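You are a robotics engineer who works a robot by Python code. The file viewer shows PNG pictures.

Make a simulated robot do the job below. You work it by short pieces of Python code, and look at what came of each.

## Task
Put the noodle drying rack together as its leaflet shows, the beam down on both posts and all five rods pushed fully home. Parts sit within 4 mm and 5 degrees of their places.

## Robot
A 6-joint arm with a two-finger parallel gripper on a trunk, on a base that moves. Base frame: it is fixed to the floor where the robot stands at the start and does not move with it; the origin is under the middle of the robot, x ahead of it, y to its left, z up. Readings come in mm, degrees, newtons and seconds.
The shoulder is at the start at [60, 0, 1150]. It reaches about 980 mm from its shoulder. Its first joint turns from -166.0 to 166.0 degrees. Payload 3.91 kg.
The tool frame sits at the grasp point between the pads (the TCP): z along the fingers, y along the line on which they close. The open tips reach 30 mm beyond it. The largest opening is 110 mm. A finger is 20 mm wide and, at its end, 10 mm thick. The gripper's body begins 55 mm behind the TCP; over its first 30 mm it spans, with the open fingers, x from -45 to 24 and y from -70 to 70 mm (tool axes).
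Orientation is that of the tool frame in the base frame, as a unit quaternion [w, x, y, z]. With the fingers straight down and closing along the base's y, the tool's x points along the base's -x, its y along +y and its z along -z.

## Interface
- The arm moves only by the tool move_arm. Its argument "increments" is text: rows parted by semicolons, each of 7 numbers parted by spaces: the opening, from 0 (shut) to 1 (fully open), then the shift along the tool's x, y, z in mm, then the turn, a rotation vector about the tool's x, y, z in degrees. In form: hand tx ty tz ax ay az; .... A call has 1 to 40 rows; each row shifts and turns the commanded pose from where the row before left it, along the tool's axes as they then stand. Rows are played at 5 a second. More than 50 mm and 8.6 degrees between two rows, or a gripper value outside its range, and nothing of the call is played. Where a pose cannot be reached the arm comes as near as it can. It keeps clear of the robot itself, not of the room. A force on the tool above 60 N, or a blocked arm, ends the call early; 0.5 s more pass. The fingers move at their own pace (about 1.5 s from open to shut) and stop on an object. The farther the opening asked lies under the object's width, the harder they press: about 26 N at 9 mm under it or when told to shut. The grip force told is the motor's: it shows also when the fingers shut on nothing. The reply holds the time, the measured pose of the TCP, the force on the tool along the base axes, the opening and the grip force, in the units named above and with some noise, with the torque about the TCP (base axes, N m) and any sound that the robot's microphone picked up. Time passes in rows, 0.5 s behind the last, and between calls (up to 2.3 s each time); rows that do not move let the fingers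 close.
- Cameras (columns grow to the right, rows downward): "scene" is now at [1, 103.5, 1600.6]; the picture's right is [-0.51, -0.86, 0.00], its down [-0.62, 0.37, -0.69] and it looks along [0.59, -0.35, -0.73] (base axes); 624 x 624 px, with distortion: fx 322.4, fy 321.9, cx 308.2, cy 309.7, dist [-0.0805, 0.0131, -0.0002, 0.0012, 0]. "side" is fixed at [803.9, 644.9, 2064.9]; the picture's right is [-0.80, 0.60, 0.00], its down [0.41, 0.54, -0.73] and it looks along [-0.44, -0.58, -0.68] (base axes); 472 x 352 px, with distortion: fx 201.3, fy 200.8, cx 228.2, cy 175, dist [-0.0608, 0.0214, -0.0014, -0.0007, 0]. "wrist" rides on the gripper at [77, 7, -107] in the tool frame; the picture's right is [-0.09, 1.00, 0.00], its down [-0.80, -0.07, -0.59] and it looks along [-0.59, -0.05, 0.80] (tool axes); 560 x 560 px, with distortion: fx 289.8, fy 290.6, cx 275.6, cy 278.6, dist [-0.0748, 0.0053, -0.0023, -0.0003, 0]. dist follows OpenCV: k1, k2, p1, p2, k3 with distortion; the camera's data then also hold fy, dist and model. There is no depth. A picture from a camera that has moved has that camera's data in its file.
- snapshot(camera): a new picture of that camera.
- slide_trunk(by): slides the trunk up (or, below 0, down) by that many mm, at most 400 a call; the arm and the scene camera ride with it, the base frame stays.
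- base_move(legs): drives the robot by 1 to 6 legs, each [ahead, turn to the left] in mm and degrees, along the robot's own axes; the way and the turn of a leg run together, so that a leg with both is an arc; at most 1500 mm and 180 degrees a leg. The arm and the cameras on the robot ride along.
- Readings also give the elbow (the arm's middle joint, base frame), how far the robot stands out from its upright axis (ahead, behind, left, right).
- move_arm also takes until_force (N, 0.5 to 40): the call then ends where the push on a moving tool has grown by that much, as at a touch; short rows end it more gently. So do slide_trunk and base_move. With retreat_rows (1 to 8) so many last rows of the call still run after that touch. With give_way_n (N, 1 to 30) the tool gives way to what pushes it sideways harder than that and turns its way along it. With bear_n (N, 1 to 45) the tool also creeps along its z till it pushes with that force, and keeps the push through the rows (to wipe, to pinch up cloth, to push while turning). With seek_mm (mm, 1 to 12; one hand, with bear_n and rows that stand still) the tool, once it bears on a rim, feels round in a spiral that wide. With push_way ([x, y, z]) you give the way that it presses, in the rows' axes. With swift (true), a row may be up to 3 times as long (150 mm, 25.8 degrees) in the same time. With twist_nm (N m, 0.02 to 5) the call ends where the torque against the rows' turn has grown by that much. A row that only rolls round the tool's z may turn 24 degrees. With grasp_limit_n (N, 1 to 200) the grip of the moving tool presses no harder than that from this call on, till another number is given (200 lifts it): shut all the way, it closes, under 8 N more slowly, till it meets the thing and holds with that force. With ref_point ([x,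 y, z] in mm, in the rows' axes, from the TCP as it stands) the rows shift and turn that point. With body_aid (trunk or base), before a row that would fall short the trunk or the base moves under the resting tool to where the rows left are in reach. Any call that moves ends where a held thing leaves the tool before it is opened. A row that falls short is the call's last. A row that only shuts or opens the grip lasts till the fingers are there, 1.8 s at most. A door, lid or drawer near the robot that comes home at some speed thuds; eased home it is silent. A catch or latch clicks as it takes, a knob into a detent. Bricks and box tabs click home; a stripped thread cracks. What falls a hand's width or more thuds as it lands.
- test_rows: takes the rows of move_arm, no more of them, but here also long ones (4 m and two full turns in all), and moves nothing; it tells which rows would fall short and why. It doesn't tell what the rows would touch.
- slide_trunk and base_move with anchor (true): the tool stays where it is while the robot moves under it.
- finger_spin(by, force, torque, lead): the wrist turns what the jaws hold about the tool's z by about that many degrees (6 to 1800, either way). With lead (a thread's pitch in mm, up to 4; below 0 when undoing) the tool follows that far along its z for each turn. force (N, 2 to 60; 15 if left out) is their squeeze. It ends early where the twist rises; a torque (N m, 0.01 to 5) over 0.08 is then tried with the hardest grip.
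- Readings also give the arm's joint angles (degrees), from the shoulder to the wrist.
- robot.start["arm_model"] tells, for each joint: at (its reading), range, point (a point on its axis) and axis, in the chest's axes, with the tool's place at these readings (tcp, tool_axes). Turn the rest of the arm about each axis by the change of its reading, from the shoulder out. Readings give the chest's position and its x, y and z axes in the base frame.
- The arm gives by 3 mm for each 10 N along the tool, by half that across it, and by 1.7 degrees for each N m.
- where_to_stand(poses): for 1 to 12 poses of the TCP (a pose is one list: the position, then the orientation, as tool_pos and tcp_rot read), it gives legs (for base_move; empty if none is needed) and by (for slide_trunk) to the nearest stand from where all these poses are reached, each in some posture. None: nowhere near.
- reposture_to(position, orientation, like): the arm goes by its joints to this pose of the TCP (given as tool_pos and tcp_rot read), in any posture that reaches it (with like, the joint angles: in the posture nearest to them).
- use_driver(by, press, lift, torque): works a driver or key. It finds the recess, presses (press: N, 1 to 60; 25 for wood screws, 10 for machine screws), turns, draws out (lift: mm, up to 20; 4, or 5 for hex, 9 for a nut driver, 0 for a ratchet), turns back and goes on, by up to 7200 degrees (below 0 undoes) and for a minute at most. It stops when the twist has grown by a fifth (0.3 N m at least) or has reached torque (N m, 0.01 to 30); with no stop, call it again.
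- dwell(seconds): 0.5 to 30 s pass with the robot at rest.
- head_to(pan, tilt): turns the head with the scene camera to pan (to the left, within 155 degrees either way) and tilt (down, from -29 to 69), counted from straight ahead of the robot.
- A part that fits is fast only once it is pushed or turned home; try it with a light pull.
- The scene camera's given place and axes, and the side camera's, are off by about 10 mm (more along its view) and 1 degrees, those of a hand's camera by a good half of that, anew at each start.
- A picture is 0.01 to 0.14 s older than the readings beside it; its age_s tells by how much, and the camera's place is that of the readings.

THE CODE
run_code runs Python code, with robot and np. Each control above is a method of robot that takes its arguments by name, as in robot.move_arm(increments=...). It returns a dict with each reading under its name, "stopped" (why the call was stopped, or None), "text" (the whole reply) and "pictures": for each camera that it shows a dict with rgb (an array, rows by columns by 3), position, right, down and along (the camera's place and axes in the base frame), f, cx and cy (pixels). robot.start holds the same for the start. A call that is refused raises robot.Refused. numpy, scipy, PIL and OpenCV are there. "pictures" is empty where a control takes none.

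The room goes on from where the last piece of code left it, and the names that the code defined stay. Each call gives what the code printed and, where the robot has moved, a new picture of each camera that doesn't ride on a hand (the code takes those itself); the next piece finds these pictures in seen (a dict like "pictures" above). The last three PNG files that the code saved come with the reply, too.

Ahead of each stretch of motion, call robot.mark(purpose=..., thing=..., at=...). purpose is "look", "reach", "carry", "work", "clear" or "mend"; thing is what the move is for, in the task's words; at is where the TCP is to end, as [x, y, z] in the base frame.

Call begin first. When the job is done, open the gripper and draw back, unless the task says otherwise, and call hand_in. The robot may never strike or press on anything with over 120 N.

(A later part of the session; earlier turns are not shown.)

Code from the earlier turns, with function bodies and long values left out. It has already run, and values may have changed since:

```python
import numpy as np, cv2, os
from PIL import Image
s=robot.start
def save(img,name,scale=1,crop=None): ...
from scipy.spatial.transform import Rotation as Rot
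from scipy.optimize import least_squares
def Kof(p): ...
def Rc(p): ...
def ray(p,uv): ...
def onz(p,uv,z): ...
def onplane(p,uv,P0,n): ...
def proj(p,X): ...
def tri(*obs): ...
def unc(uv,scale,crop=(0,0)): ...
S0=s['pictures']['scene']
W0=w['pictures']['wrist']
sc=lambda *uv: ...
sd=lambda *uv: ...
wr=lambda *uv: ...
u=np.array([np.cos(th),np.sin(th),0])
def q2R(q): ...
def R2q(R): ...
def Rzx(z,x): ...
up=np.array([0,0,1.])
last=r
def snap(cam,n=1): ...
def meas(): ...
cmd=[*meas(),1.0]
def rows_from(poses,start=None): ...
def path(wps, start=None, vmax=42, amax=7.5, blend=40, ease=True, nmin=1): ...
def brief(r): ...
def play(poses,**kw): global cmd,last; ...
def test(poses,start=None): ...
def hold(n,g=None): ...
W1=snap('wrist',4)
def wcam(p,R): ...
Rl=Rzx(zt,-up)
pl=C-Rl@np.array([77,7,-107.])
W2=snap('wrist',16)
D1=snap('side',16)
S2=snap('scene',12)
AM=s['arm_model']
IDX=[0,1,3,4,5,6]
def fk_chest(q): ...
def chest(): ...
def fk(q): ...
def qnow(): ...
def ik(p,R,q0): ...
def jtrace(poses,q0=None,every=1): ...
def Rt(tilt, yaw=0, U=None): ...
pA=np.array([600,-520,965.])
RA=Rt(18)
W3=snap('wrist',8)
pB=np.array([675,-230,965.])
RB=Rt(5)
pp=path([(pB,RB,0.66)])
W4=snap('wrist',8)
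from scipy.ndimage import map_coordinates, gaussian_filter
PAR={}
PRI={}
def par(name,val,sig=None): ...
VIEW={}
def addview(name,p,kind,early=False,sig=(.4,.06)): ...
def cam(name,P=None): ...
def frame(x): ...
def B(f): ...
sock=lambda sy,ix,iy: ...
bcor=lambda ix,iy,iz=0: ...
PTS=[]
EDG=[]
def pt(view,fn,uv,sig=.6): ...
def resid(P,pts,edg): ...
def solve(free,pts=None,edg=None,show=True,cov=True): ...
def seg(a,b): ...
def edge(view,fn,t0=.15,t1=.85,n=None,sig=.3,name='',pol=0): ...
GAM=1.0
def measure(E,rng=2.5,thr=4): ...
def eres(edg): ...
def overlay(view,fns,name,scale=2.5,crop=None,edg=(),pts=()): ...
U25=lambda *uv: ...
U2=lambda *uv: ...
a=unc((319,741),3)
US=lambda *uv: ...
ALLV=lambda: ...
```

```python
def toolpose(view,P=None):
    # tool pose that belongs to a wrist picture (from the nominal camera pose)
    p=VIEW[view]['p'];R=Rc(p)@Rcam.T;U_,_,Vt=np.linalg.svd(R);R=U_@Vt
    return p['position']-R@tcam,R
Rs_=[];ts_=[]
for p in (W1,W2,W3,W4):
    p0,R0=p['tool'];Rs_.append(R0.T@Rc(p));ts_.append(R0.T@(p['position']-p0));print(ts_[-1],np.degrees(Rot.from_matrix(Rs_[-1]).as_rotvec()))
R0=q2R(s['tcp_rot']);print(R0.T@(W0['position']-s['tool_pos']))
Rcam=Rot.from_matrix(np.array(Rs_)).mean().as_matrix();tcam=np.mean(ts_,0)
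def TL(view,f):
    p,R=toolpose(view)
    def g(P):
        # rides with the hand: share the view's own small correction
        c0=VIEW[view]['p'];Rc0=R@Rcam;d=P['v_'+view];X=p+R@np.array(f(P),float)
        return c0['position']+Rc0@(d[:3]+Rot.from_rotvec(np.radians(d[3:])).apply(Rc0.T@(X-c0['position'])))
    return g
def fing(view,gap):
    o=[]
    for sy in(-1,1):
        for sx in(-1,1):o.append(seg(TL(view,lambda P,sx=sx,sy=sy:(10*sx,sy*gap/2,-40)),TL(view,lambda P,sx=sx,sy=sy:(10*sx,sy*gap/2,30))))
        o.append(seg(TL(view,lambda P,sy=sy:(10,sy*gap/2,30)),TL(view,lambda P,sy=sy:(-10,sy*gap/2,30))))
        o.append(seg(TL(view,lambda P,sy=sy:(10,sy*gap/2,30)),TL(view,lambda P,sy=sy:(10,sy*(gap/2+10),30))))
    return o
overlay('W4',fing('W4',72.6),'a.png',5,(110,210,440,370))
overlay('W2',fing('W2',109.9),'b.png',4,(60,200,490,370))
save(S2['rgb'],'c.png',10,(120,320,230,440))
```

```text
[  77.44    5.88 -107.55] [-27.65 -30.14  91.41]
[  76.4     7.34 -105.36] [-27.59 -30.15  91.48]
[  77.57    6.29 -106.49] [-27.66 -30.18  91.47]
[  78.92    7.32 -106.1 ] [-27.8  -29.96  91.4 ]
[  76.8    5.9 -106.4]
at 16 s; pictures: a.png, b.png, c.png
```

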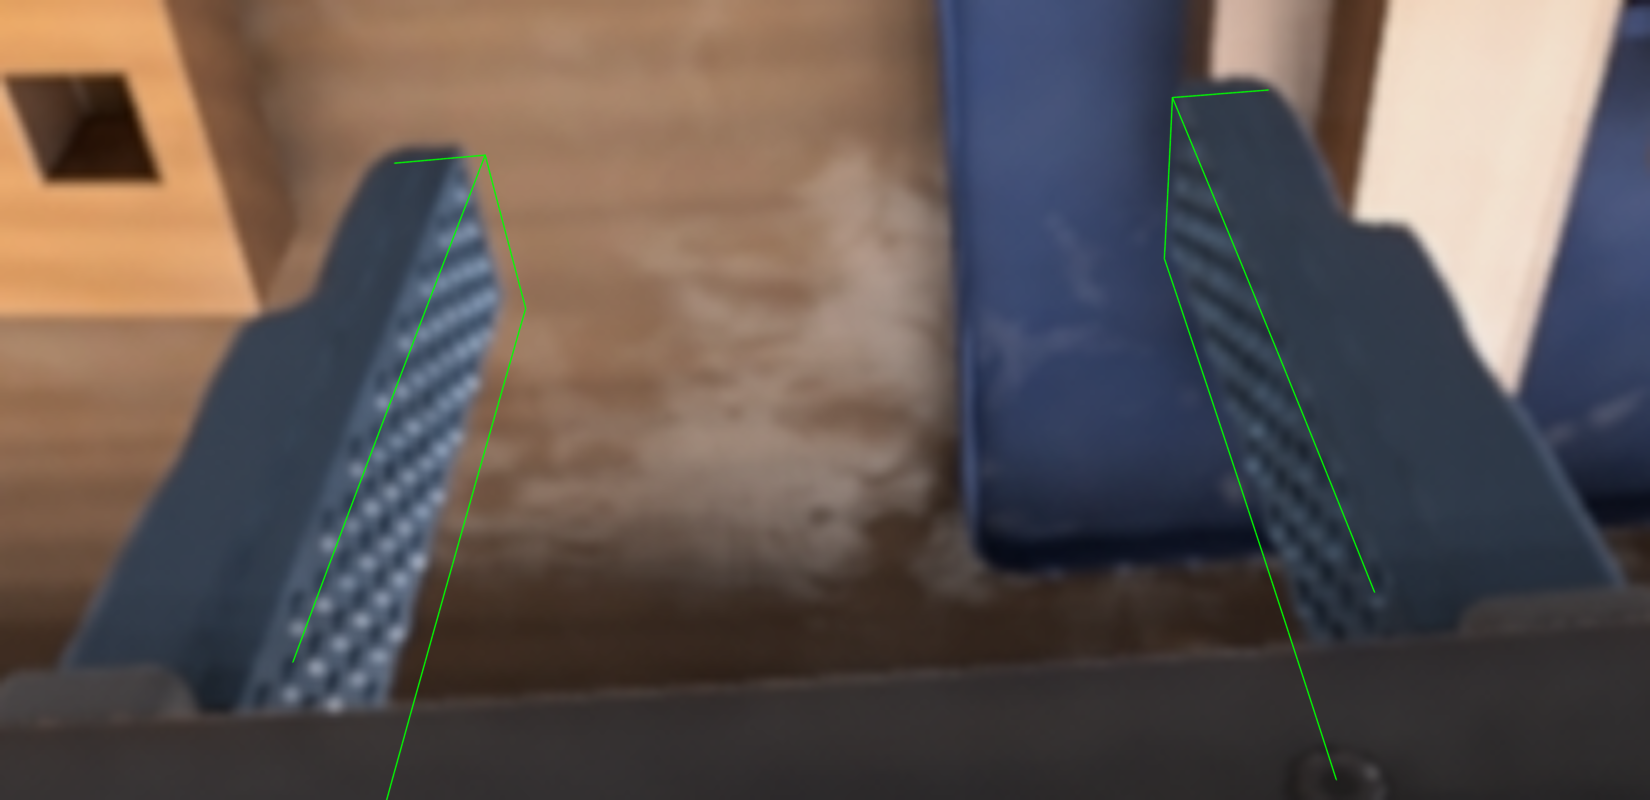

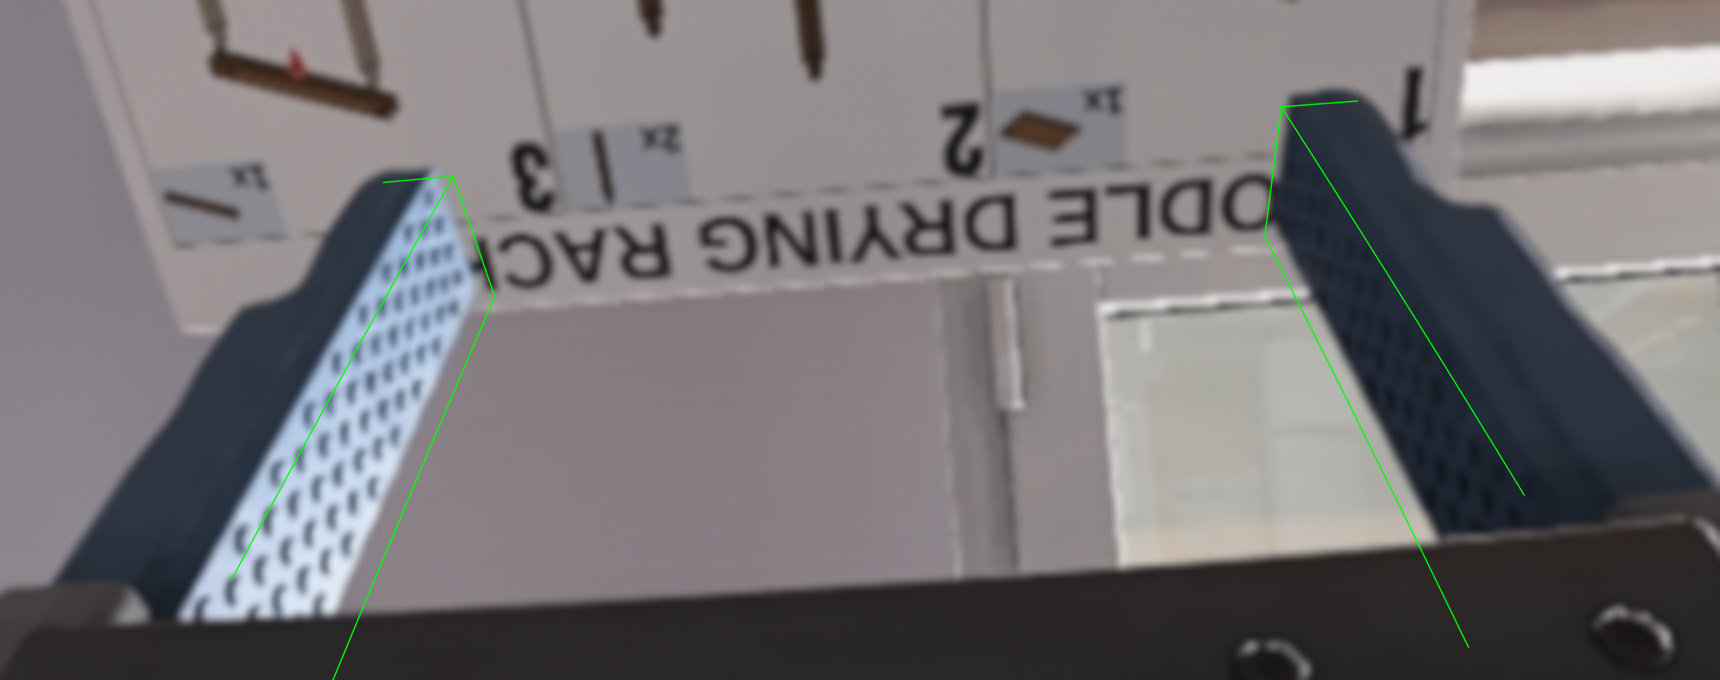

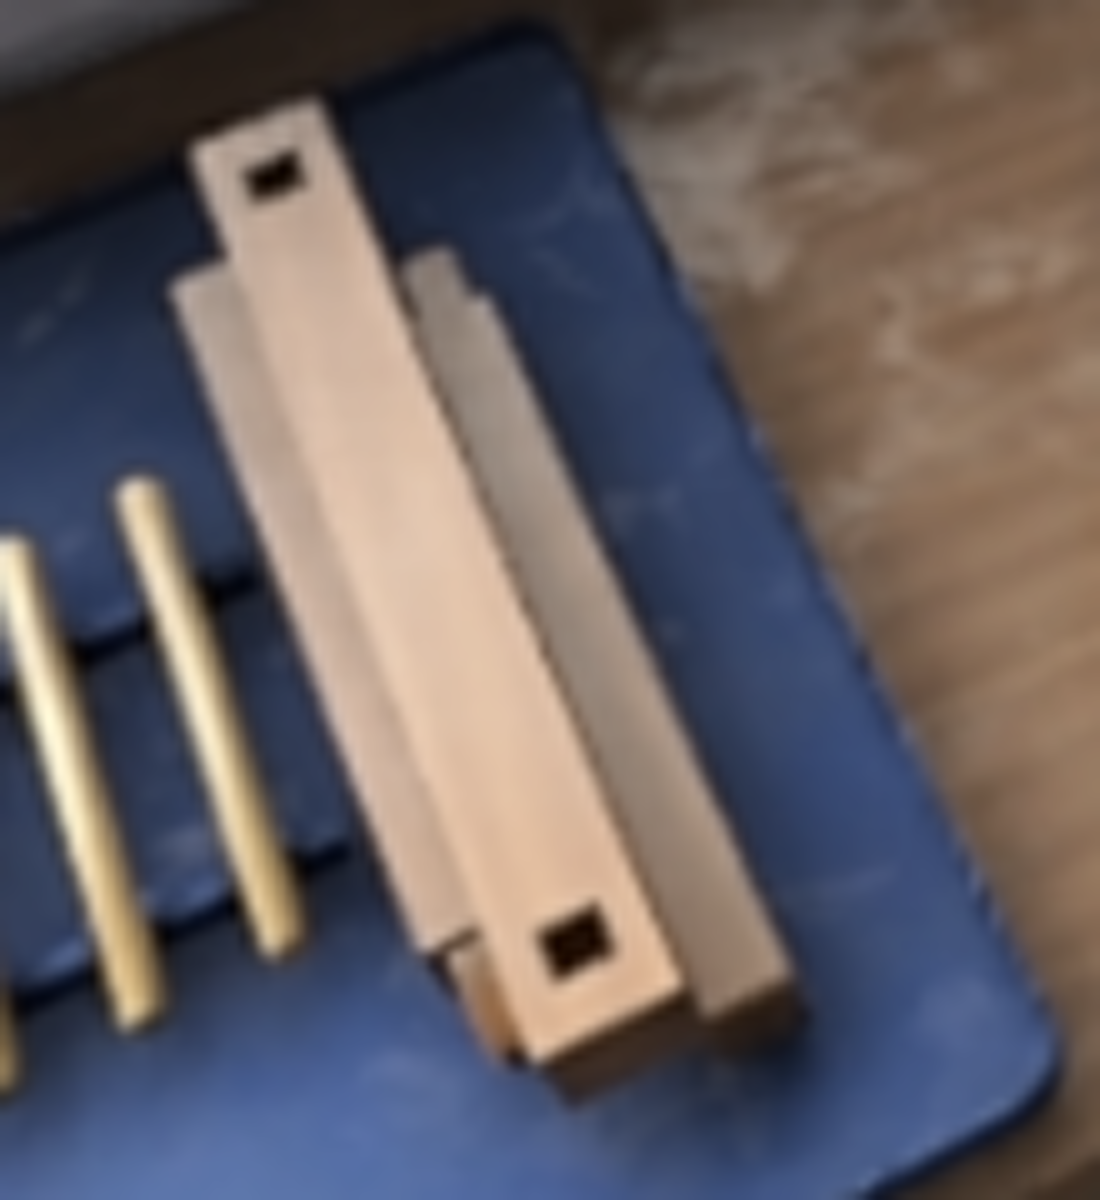

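```python
for i in range(4):
    x=robot.snapshot(camera='wrist');print(x['pictures']['wrist']['position'],x['pictures']['wrist']['along']*1000,x['taken'] if i==0 else '')
tcam=np.array([77.0,6.6,-106.7])
par('fing',[10,30,0],[.3,.5,.3])
def ftip(view,gap,sx,sy): return TL(view,lambda P:(P['fing'][0]*sx,sy*(gap/2+P['fing'][2]),P['fing'][1]))
UA=lambda *uv:unc(uv,5,(110,210));UB=lambda *uv:unc(uv,4,(60,200))
for sx,sy,uv in [(1,-1,(461,146)),(-1,-1,(503,300)),(1,1,(1176,84)),(-1,1,(1168,245))]:pt('W4',ftip('W4',72.6,sx,sy),UA(*uv),.8)
for sx,sy,uv in [(1,-1,(431,168)),(-1,-1,(478,287)),(1,1,(1290,96)),(-1,1,(1275,224))]:pt('W2',ftip('W2',109.9,sx,sy),UB(*uv),.8)
def fedge(view,gap,sx,sy): return seg(TL(view,lambda P:(P['fing'][0]*sx,sy*(gap/2+P['fing'][2]),-10)),TL(view,lambda P:(P['fing'][0]*sx,sy*(gap/2+P['fing'][2]),28)))
solve(['board','bdim','c_wrist','c_scene','c_side','odo','fing']+ALLV(),show=False)
FE=[edge('W2',fedge('W2',109.9,-1,-1)),edge('W2',fedge('W2',109.9,-1,1),.1,.7),edge('W2',fedge('W2',109.9,1,-1)),edge('W4',fedge('W4',72.6,-1,-1),.1,.9),edge('W3',fedge('W3',76.8,-1,-1),.1,.9)][:4]
def sockedges(view,sy):
    c=[sock(sy,-1,-1),sock(sy,-1,1),sock(sy,1,1),sock(sy,1,-1)]
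    return [edge(view,seg(c[i],c[(i+1)%4]),.25,.75,name='s%d%d'%(sy,i)) for i in range(4)]
BE=sockedges('W3',1)+sockedges('W3',-1)+sockedges('W4',1)+sockedges('W1',-1)+sockedges('W2',-1)
BE+=[edge('W3',seg(bcor(1,-1),bcor(1,1)),.05,.7,name='far'),edge('W3',seg(bcor(1,-1),bcor(-1,-1)),.05,.65,name='R'),edge('W3',seg(bcor(1,1),bcor(-1,1)),.05,.65,name='L'),
 edge('W4',seg(bcor(1,1),bcor(-1,1)),.05,.95,name='L'),edge('W4',seg(bcor(1,1),bcor(1,-1)),.05,.4,name='far'),edge('W4',seg(bcor(-1,1),bcor(-1,-1)),.02,.2,name='near'),
 edge('W1',seg(bcor(-1,-1),bcor(-1,1)),.05,.62,name='near'),edge('W1',seg(bcor(-1,-1),bcor(1,-1)),.05,.95,name='R'),edge('W1',seg(bcor(1,-1),bcor(1,1)),.05,.8,name='far')]
for E in FE+BE:measure(E)
EDG=FE+BE
# beam: origin at the middle of its top face, x along it
par('beam',[712,-110,845,-10]);par('mdim',[170,20,30,9],[2,3,4,2])
def M(f,key='beam'):
    def g(P):
        o,R=frame(P[key]);return o+R@np.array(f(*P['mdim'],P['bdim'][0]),float)
    return g
mcor=lambda ix,iy,iz=0,key='beam':M(lambda hl,hw,t,hh,hs:(ix*hl,iy*hw,-iz*t),key)
mhole=lambda sx,ix=0,iy=0,key='beam':M(lambda hl,hw,t,hh,hs:(sx*hs+ix*hh,iy*hh,0),key)
UC=lambda *uv:unc(uv,10,(120,320))
for fn,uv in [(mhole(1),(274,177)),(mhole(-1),(576,940)),(mcor(1,1),(186,148)),(mcor(1,-1),(320,93)),(mcor(-1,1),(535,1066)),(mcor(-1,-1),(686,986)),(mcor(-1,1,1),(568,1110))]:pt('S2',fn,UC(*uv),.4)
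for fn,uv in [(mhole(1),(457,196)),(mhole(-1),(568,495))]:pt('S0',fn,unc(uv,5,(150,240)),.4)
for fn,uv in [(mhole(1),(253,443)),(mhole(-1),(852,190))]:pt('D1',fn,unc(uv,14,(130,220)),.4)
solve(['board','bdim','c_wrist','c_scene','c_side','odo','fing','beam','mdim']+ALLV())
eres(EDG)
def boxl(c): 
    return [seg(c(ix,-1,iz),c(ix,1,iz)) for ix in(-1,1) for iz in(0,1)]+[seg(c(-1,iy,iz),c(1,iy,iz)) for iy in(-1,1) for iz in(0,1)]+[seg(c(ix,iy,0),c(ix,iy,1)) for ix in(-1,1) for iy in(-1,1)]
overlay('W4',boxl(mcor)+boxl(bcor)+fing('W4',72.6),'a.png',3,edg=EDG)
```

```text
[ 592.3 -208.4 1066.1] [ 638.5 -162.1 -752.3] 
[ 592.3 -208.4 1066.1] [ 638.5 -162.1 -752.3] 
[ 592.3 -208.4 1066.1] [ 638.5 -162.1 -752.3] 
[ 592.3 -208.4 1066.1] [ 638.5 -162.1 -752.3] 
rms 0.57
board [ 666.56 -535.64  814.72  -15.56] +- [0.81 0.59 0.87 0.09]
bdim [145.23  12.84 170.67  49.89 170.59  30.62] +- [0.25 0.06 0.34 0.23 0.29 1.16]
c_wrist [ 0.61 -3.45 -0.63 -0.21 -0.13  0.35] +- [0.28 0.43 0.83 0.1  0.1  0.08]
c_scene [ 1.91  1.28  2.28  0.25  0.4  -0.81] +- [6.2  6.29 4.71 0.33 0.33 0.27]
c_side [-1.68 -1.05  1.39  0.06 -0.3  -0.07] +- [8.87 9.01 9.73 0.33 0.32 0.47]
odo [ 0.61  1.67 -0.1 ] +- [1.64 1.82 0.15]
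fing [ 9.99 29.76  1.62] +- [0.1  0.52 0.29]
beam [ 722.12 -120.95  842.95   -9.49] +- [2.85 1.95 3.8  0.3 ]
mdim [171.19  19.87  28.07   9.  ] +- [0.97 0.51 2.18 2.  ]
W2  12 -0.28 0.10 | W2  10 -0.14 0.08 | W2  12 0.11 0.15 | W4  13 0.37 0.78 | W3 s10 4 -0.04 0.09 | W3 s11 4 -0.06 0.10 | W3 s12 4 0.11 0.04 | W3 s13 3 0.02 0.07 | W3 s-10 4 0.14 0.09 | W3 s-11 4 0.01 0.05 | W3 s-12 4 0.06 0.05 | W3 s-13 4 0.20 0.04 | W4 s10 4 0.31 0.00 | W4 s11 3 -0.16 0.05 | W4 s12 3 0.12 0.00 | W4 s13 3 -0.13 0.08 | W1 s-10 3 -0.20 0.05 | W1 s-11 3 -0.17 0.00 | W1 s-12 3 -0.20 0.05 | W1 s-13 3 -0.46 0.05 | W2 s-10 3 -0.21 0.09 | W2 s-11 3 -0.21 0.08 | W2 s-12 3 -0.15 0.08 | W2 s-13 3 -0.18 0.08 | W3 far 20 0.10 0.12 | W3 R 20 0.04 0.06 | W3 L 20 0.01 0.14 | W4 L 20 0.04 0.12 | W4 far 20 0.06 0.05 | W4 near 19 -0.04 0.09 | W1 near 20 0.09 0.08 | W1 R 20 -0.18 0.09 | W1 far 17 -0.07 0.28 |
at 16 s; pictures: a.png
```

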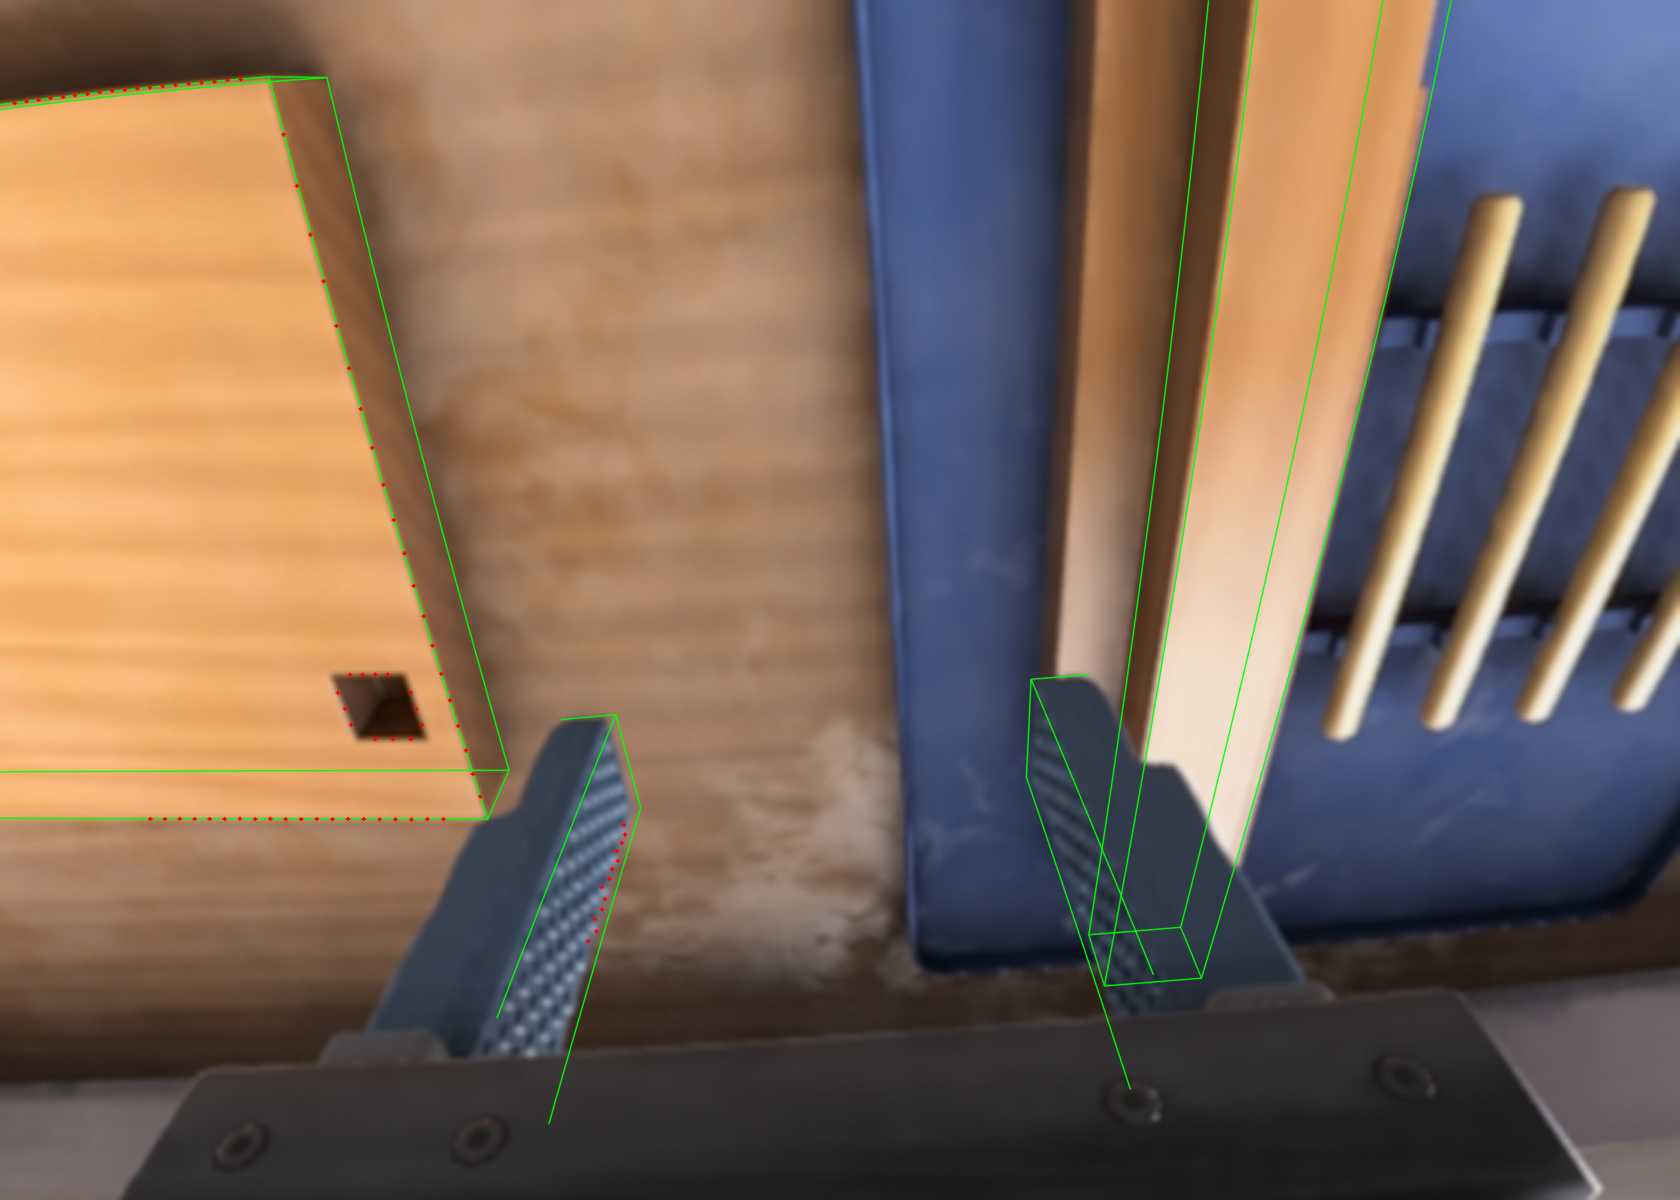

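```python
PRI['fing']=(np.array([10,30,1.5]),np.array([.3,.5,1.5]))
par('postR',[590,-122,802,-9.5]);par('postL',[845,-120,802,170.5]);par('pdim',[250,12,28,8],[15,1,5,1.5])
def Pf(key,f):
    def g(P):
        o,R=frame(P[key]);return o+R@np.array(f(*P['pdim']),float)
    return g
pcor=lambda key,e,iy,iz:Pf(key,lambda L,h,tl,th:(L*e,iy*h,iz*h))
tcor=lambda key,e,iy,iz:Pf(key,lambda L,h,tl,th:(L+tl*e,iy*th,iz*th))
for fn,uv in [(pcor('postR',0,1,1),(703,1021)),(pcor('postR',0,-1,1),(797,973)),(pcor('postR',1,-1,1),(490,290)),(pcor('postL',0,-1,1),(168,288)),(pcor('postL',1,-1,1),(418,955))]:pt('S2',fn,UC(*uv),.4)
pt('S2',tcor('postR',1,-1,1),UC(450,240),1);pt('S2',tcor('postL',1,-1,1),UC(490,1040),1)
pt('W4',pcor('postL',1,-1,1),unc((1428,86),3),.6)
par('tray',[790.],[5]);
# the posts lie on the tray and the beam on the posts
class Con: pass
CON=[lambda P:(P['postR'][2]-P['postL'][2])/.05,lambda P:(P['beam'][2]-P['mdim'][2]-P['postR'][2]-P['pdim'][1])/.1,lambda P:(P['postR'][2]-P['pdim'][1]-(P['board'][2]-P['bdim'][5])-3)/2.]
_res=resid
def resid(P,pts,edg): return _res(P,pts,edg)+[np.atleast_1d(c(P)) for c in CON]
ME=[edge('W4',seg(mcor(-1,-1),mcor(1,-1)),.15,.68,name='bR'),edge('W4',seg(mcor(-1,1),mcor(1,1)),.25,.8,name='bL')]
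for E in ME:measure(E,4)
EDG=FE+BE+ME
FREE=['board','bdim','c_wrist','c_scene','c_side','odo','fing','beam','mdim','postR','postL','pdim']
solve(FREE+ALLV(),show=False)
ME+=[edge('W4',seg(pcor('postR',0,-1,1),pcor('postR',1,-1,1)),.15,.7,name='pR'),edge('W4',seg(mcor(-1,-1,1),mcor(1,-1,1)),.25,.6,name='bRlow'),
 edge('S2',seg(mcor(-1,-1),mcor(1,-1)),.05,.95,name='bR'),edge('S2',seg(pcor('postR',0,-1,1),pcor('postR',1,-1,1)),.05,.95,name='pR'),edge('S2',seg(pcor('postL',0,-1,1),pcor('postL',1,-1,1)),.05,.95,name='pL')]
for E in ME:measure(E,3)
EDG=FE+BE+ME
solve(FREE+ALLV());eres(ME)
def postl(key):
    o=[]
    for c in(pcor,tcor):
        o+=[seg(c(key,0,iy,iz),c(key,1,iy,iz)) for iy in(-1,1) for iz in(-1,1)]
        for e in(0,1):o+=[seg(c(key,e,-1,iz),c(key,e,1,iz)) for iz in(-1,1)]+[seg(c(key,e,iy,-1),c(key,e,iy,1)) for iy in(-1,1)]
    return o
overlay('W4',boxl(mcor)+postl('postR')+postl('postL'),'a.png',4,(280,0,560,340),edg=EDG)
overlay('S2',boxl(mcor)+postl('postR')+postl('postL'),'b.png',10,(120,320,230,440),edg=EDG)
```

```text
rms 0.51
board [ 665.61 -535.57  815.2   -15.58] +- [0.8  0.59 0.86 0.09]
bdim [145.24  12.84 170.71  49.86 170.6   30.32] +- [0.25 0.06 0.34 0.23 0.29 1.1 ]
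c_wrist [ 0.7  -3.34 -1.59 -0.17 -0.17  0.36] +- [0.28 0.41 0.83 0.1  0.1  0.07]
c_scene [ 6.5   2.33  3.58  0.3   0.2  -0.94] +- [4.63 5.44 2.74 0.29 0.25 0.22]
c_side [-1.15 -1.47  1.95  0.12 -0.31 -0.22] +- [8.75 8.84 9.27 0.33 0.31 0.42]
odo [ 0.18  1.94 -0.08] +- [1.59 1.78 0.15]
fing [10.08 29.92  2.02] +- [0.1  0.49 0.29]
beam [ 720.   -120.79  843.32   -9.24] +- [1.46 0.86 1.56 0.14]
mdim [170.98  20.45  29.95   9.  ] +- [0.96 0.17 0.58 2.  ]
postR [ 551.88 -124.85  801.07   -9.24] +- [1.37 0.83 1.72 0.18]
postL [ 872.26 -115.87  801.07  171.72] +- [2.11 1.37 1.72 0.27]
pdim [258.91  12.29  29.14   7.56] +- [1.84 0.43 2.39 1.18]
W4 bR 20 -0.19 0.35 | W4 bL 20 0.19 0.36 | W4 pR 20 -0.02 0.09 | W4 bRlow 20 0.07 0.12 | S2 bR 20 0.34 0.25 | S2 pR 20 0.15 0.07 | S2 pL 20 -0.12 0.19 |
at 16 s; pictures: a.png, b.png
```

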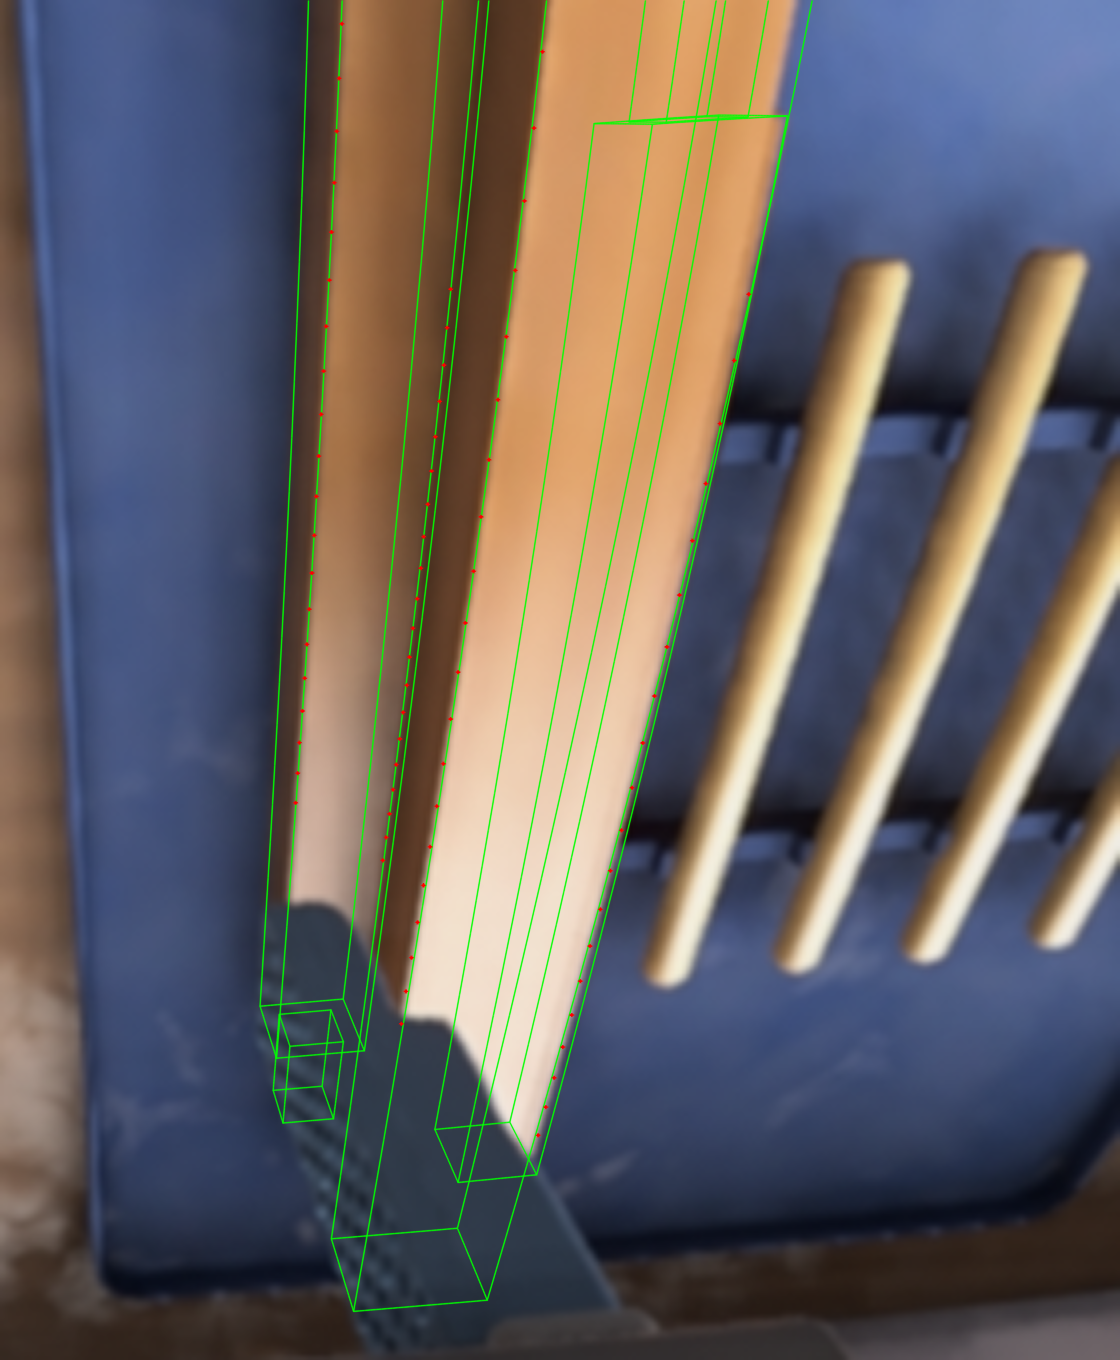

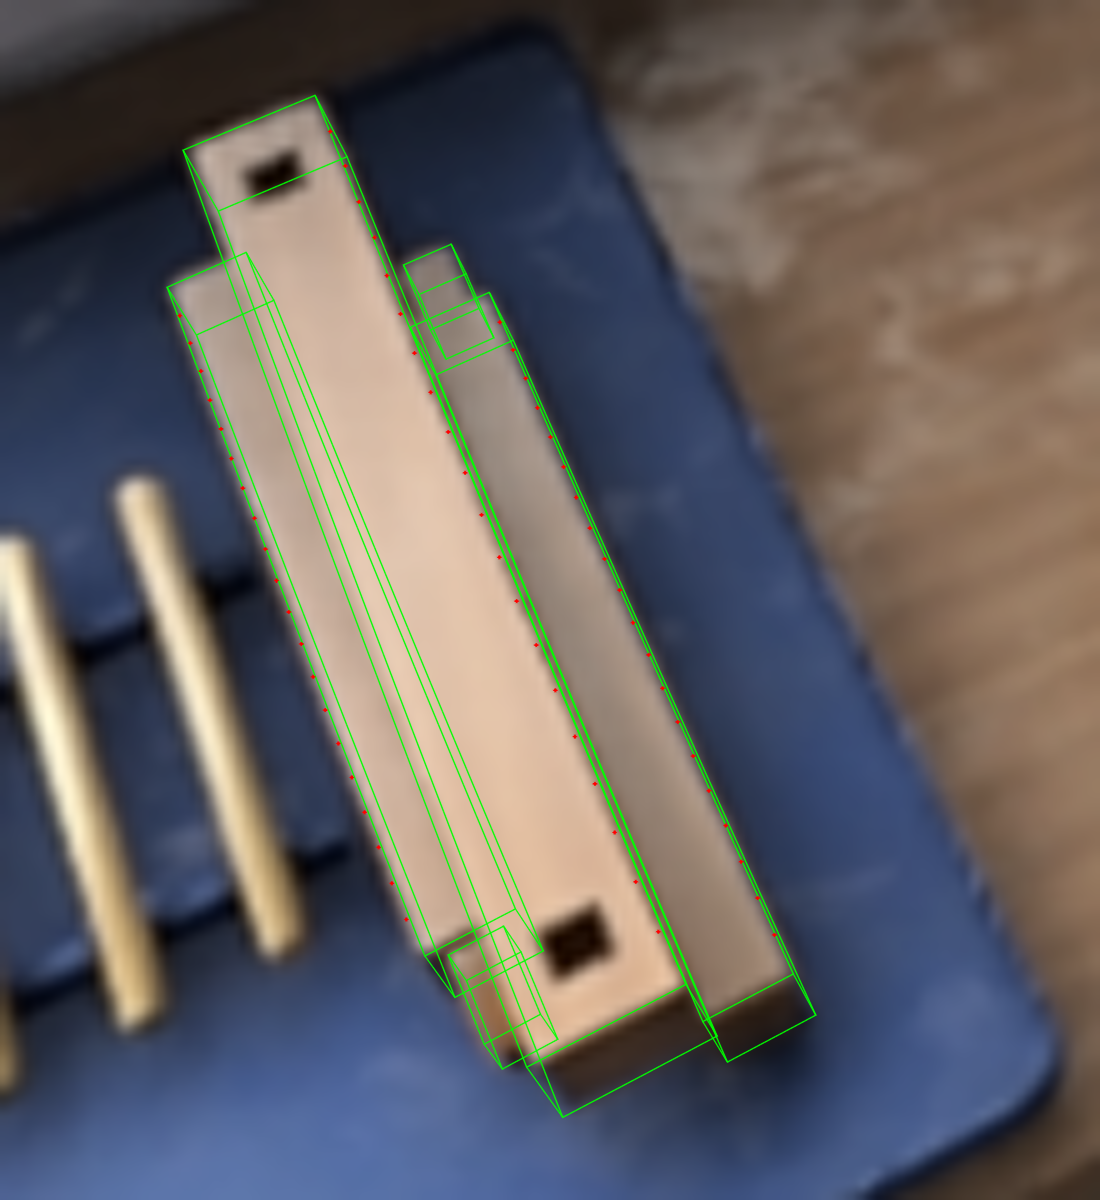

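```python
for k,(p,R) in dict(W2=(pl,Rl),W3=(pA,RA),W4=(pB,RB)).items():
    a,b=toolpose(k);print(k,a-p,np.degrees(Rot.from_matrix(b@R.T).as_rotvec()))
def settled():
    p=robot.snapshot(camera='wrist')['pictures']['wrist'];R=Rc(p)@Rcam.T;U_,_,Vt=np.linalg.svd(R);R=U_@Vt
    return p['position']-R@tcam,R
def dirv(yaw): return np.array([np.cos(np.radians(yaw)),np.sin(np.radians(yaw)),0])
def RD(yaw,tilt=0): return Rt(tilt,0,dirv(yaw))
def resync():
    a,b=settled();print('resync',a-cmd[0],np.degrees(Rot.from_matrix(b@cmd[1].T).as_rotvec()));cmd[0],cmd[1]=a,b
def serr():
    a,b=settled();print('settled',a,'off',a-cmd[0],np.degrees(Rot.from_matrix(b@cmd[1].T).as_rotvec()))
resync()
bo=PAR['beam']
pp=path([(np.array([bo[0],bo[1],925]),RD(bo[3]),0.6),(np.array([bo[0],bo[1],893]),RD(bo[3]),0.6)],blend=25)
play(pp);serr()
W5=snap('wrist',8);addview('W5',W5,'wrist')
overlay('W5',boxl(mcor)+postl('postR')+postl('postL'),'a.png',3)
save(W5['rgb'],'b.png',3,(0,0,560,400))
```

```text
W2 [2.69 0.32 2.25] [-0.17  0.06  0.16]
W3 [ 0.79 -1.37  0.99] [0.03 0.06 0.07]
W4 [0.46 0.52 1.11] [0.02 0.28 0.22]
resync [0.46 0.52 1.11] [0.02 0.28 0.22]
t 17.8 pos [720.1, -121.7, 893.2] F [0.3, 0.4, -0.7] T [0.01, 0.01, -0.01] gap 66.6 grip 0.0 J [-19.9, 50.8, 0.0, 92.6, 0.1, 36.6, 16.9] stop None
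   > joints allow a turn about the tool's z of: [150.0, -190.0]
   err [ 0.1  -0.91  0.2 ] [ 0.11 -0.01 -0.05]
settled [ 720.93 -120.35  894.04] off [0.93 0.44 1.04] [ 0.08 -0.05 -0.01]
at 18 s; pictures: scene, side, a.png, b.png
```

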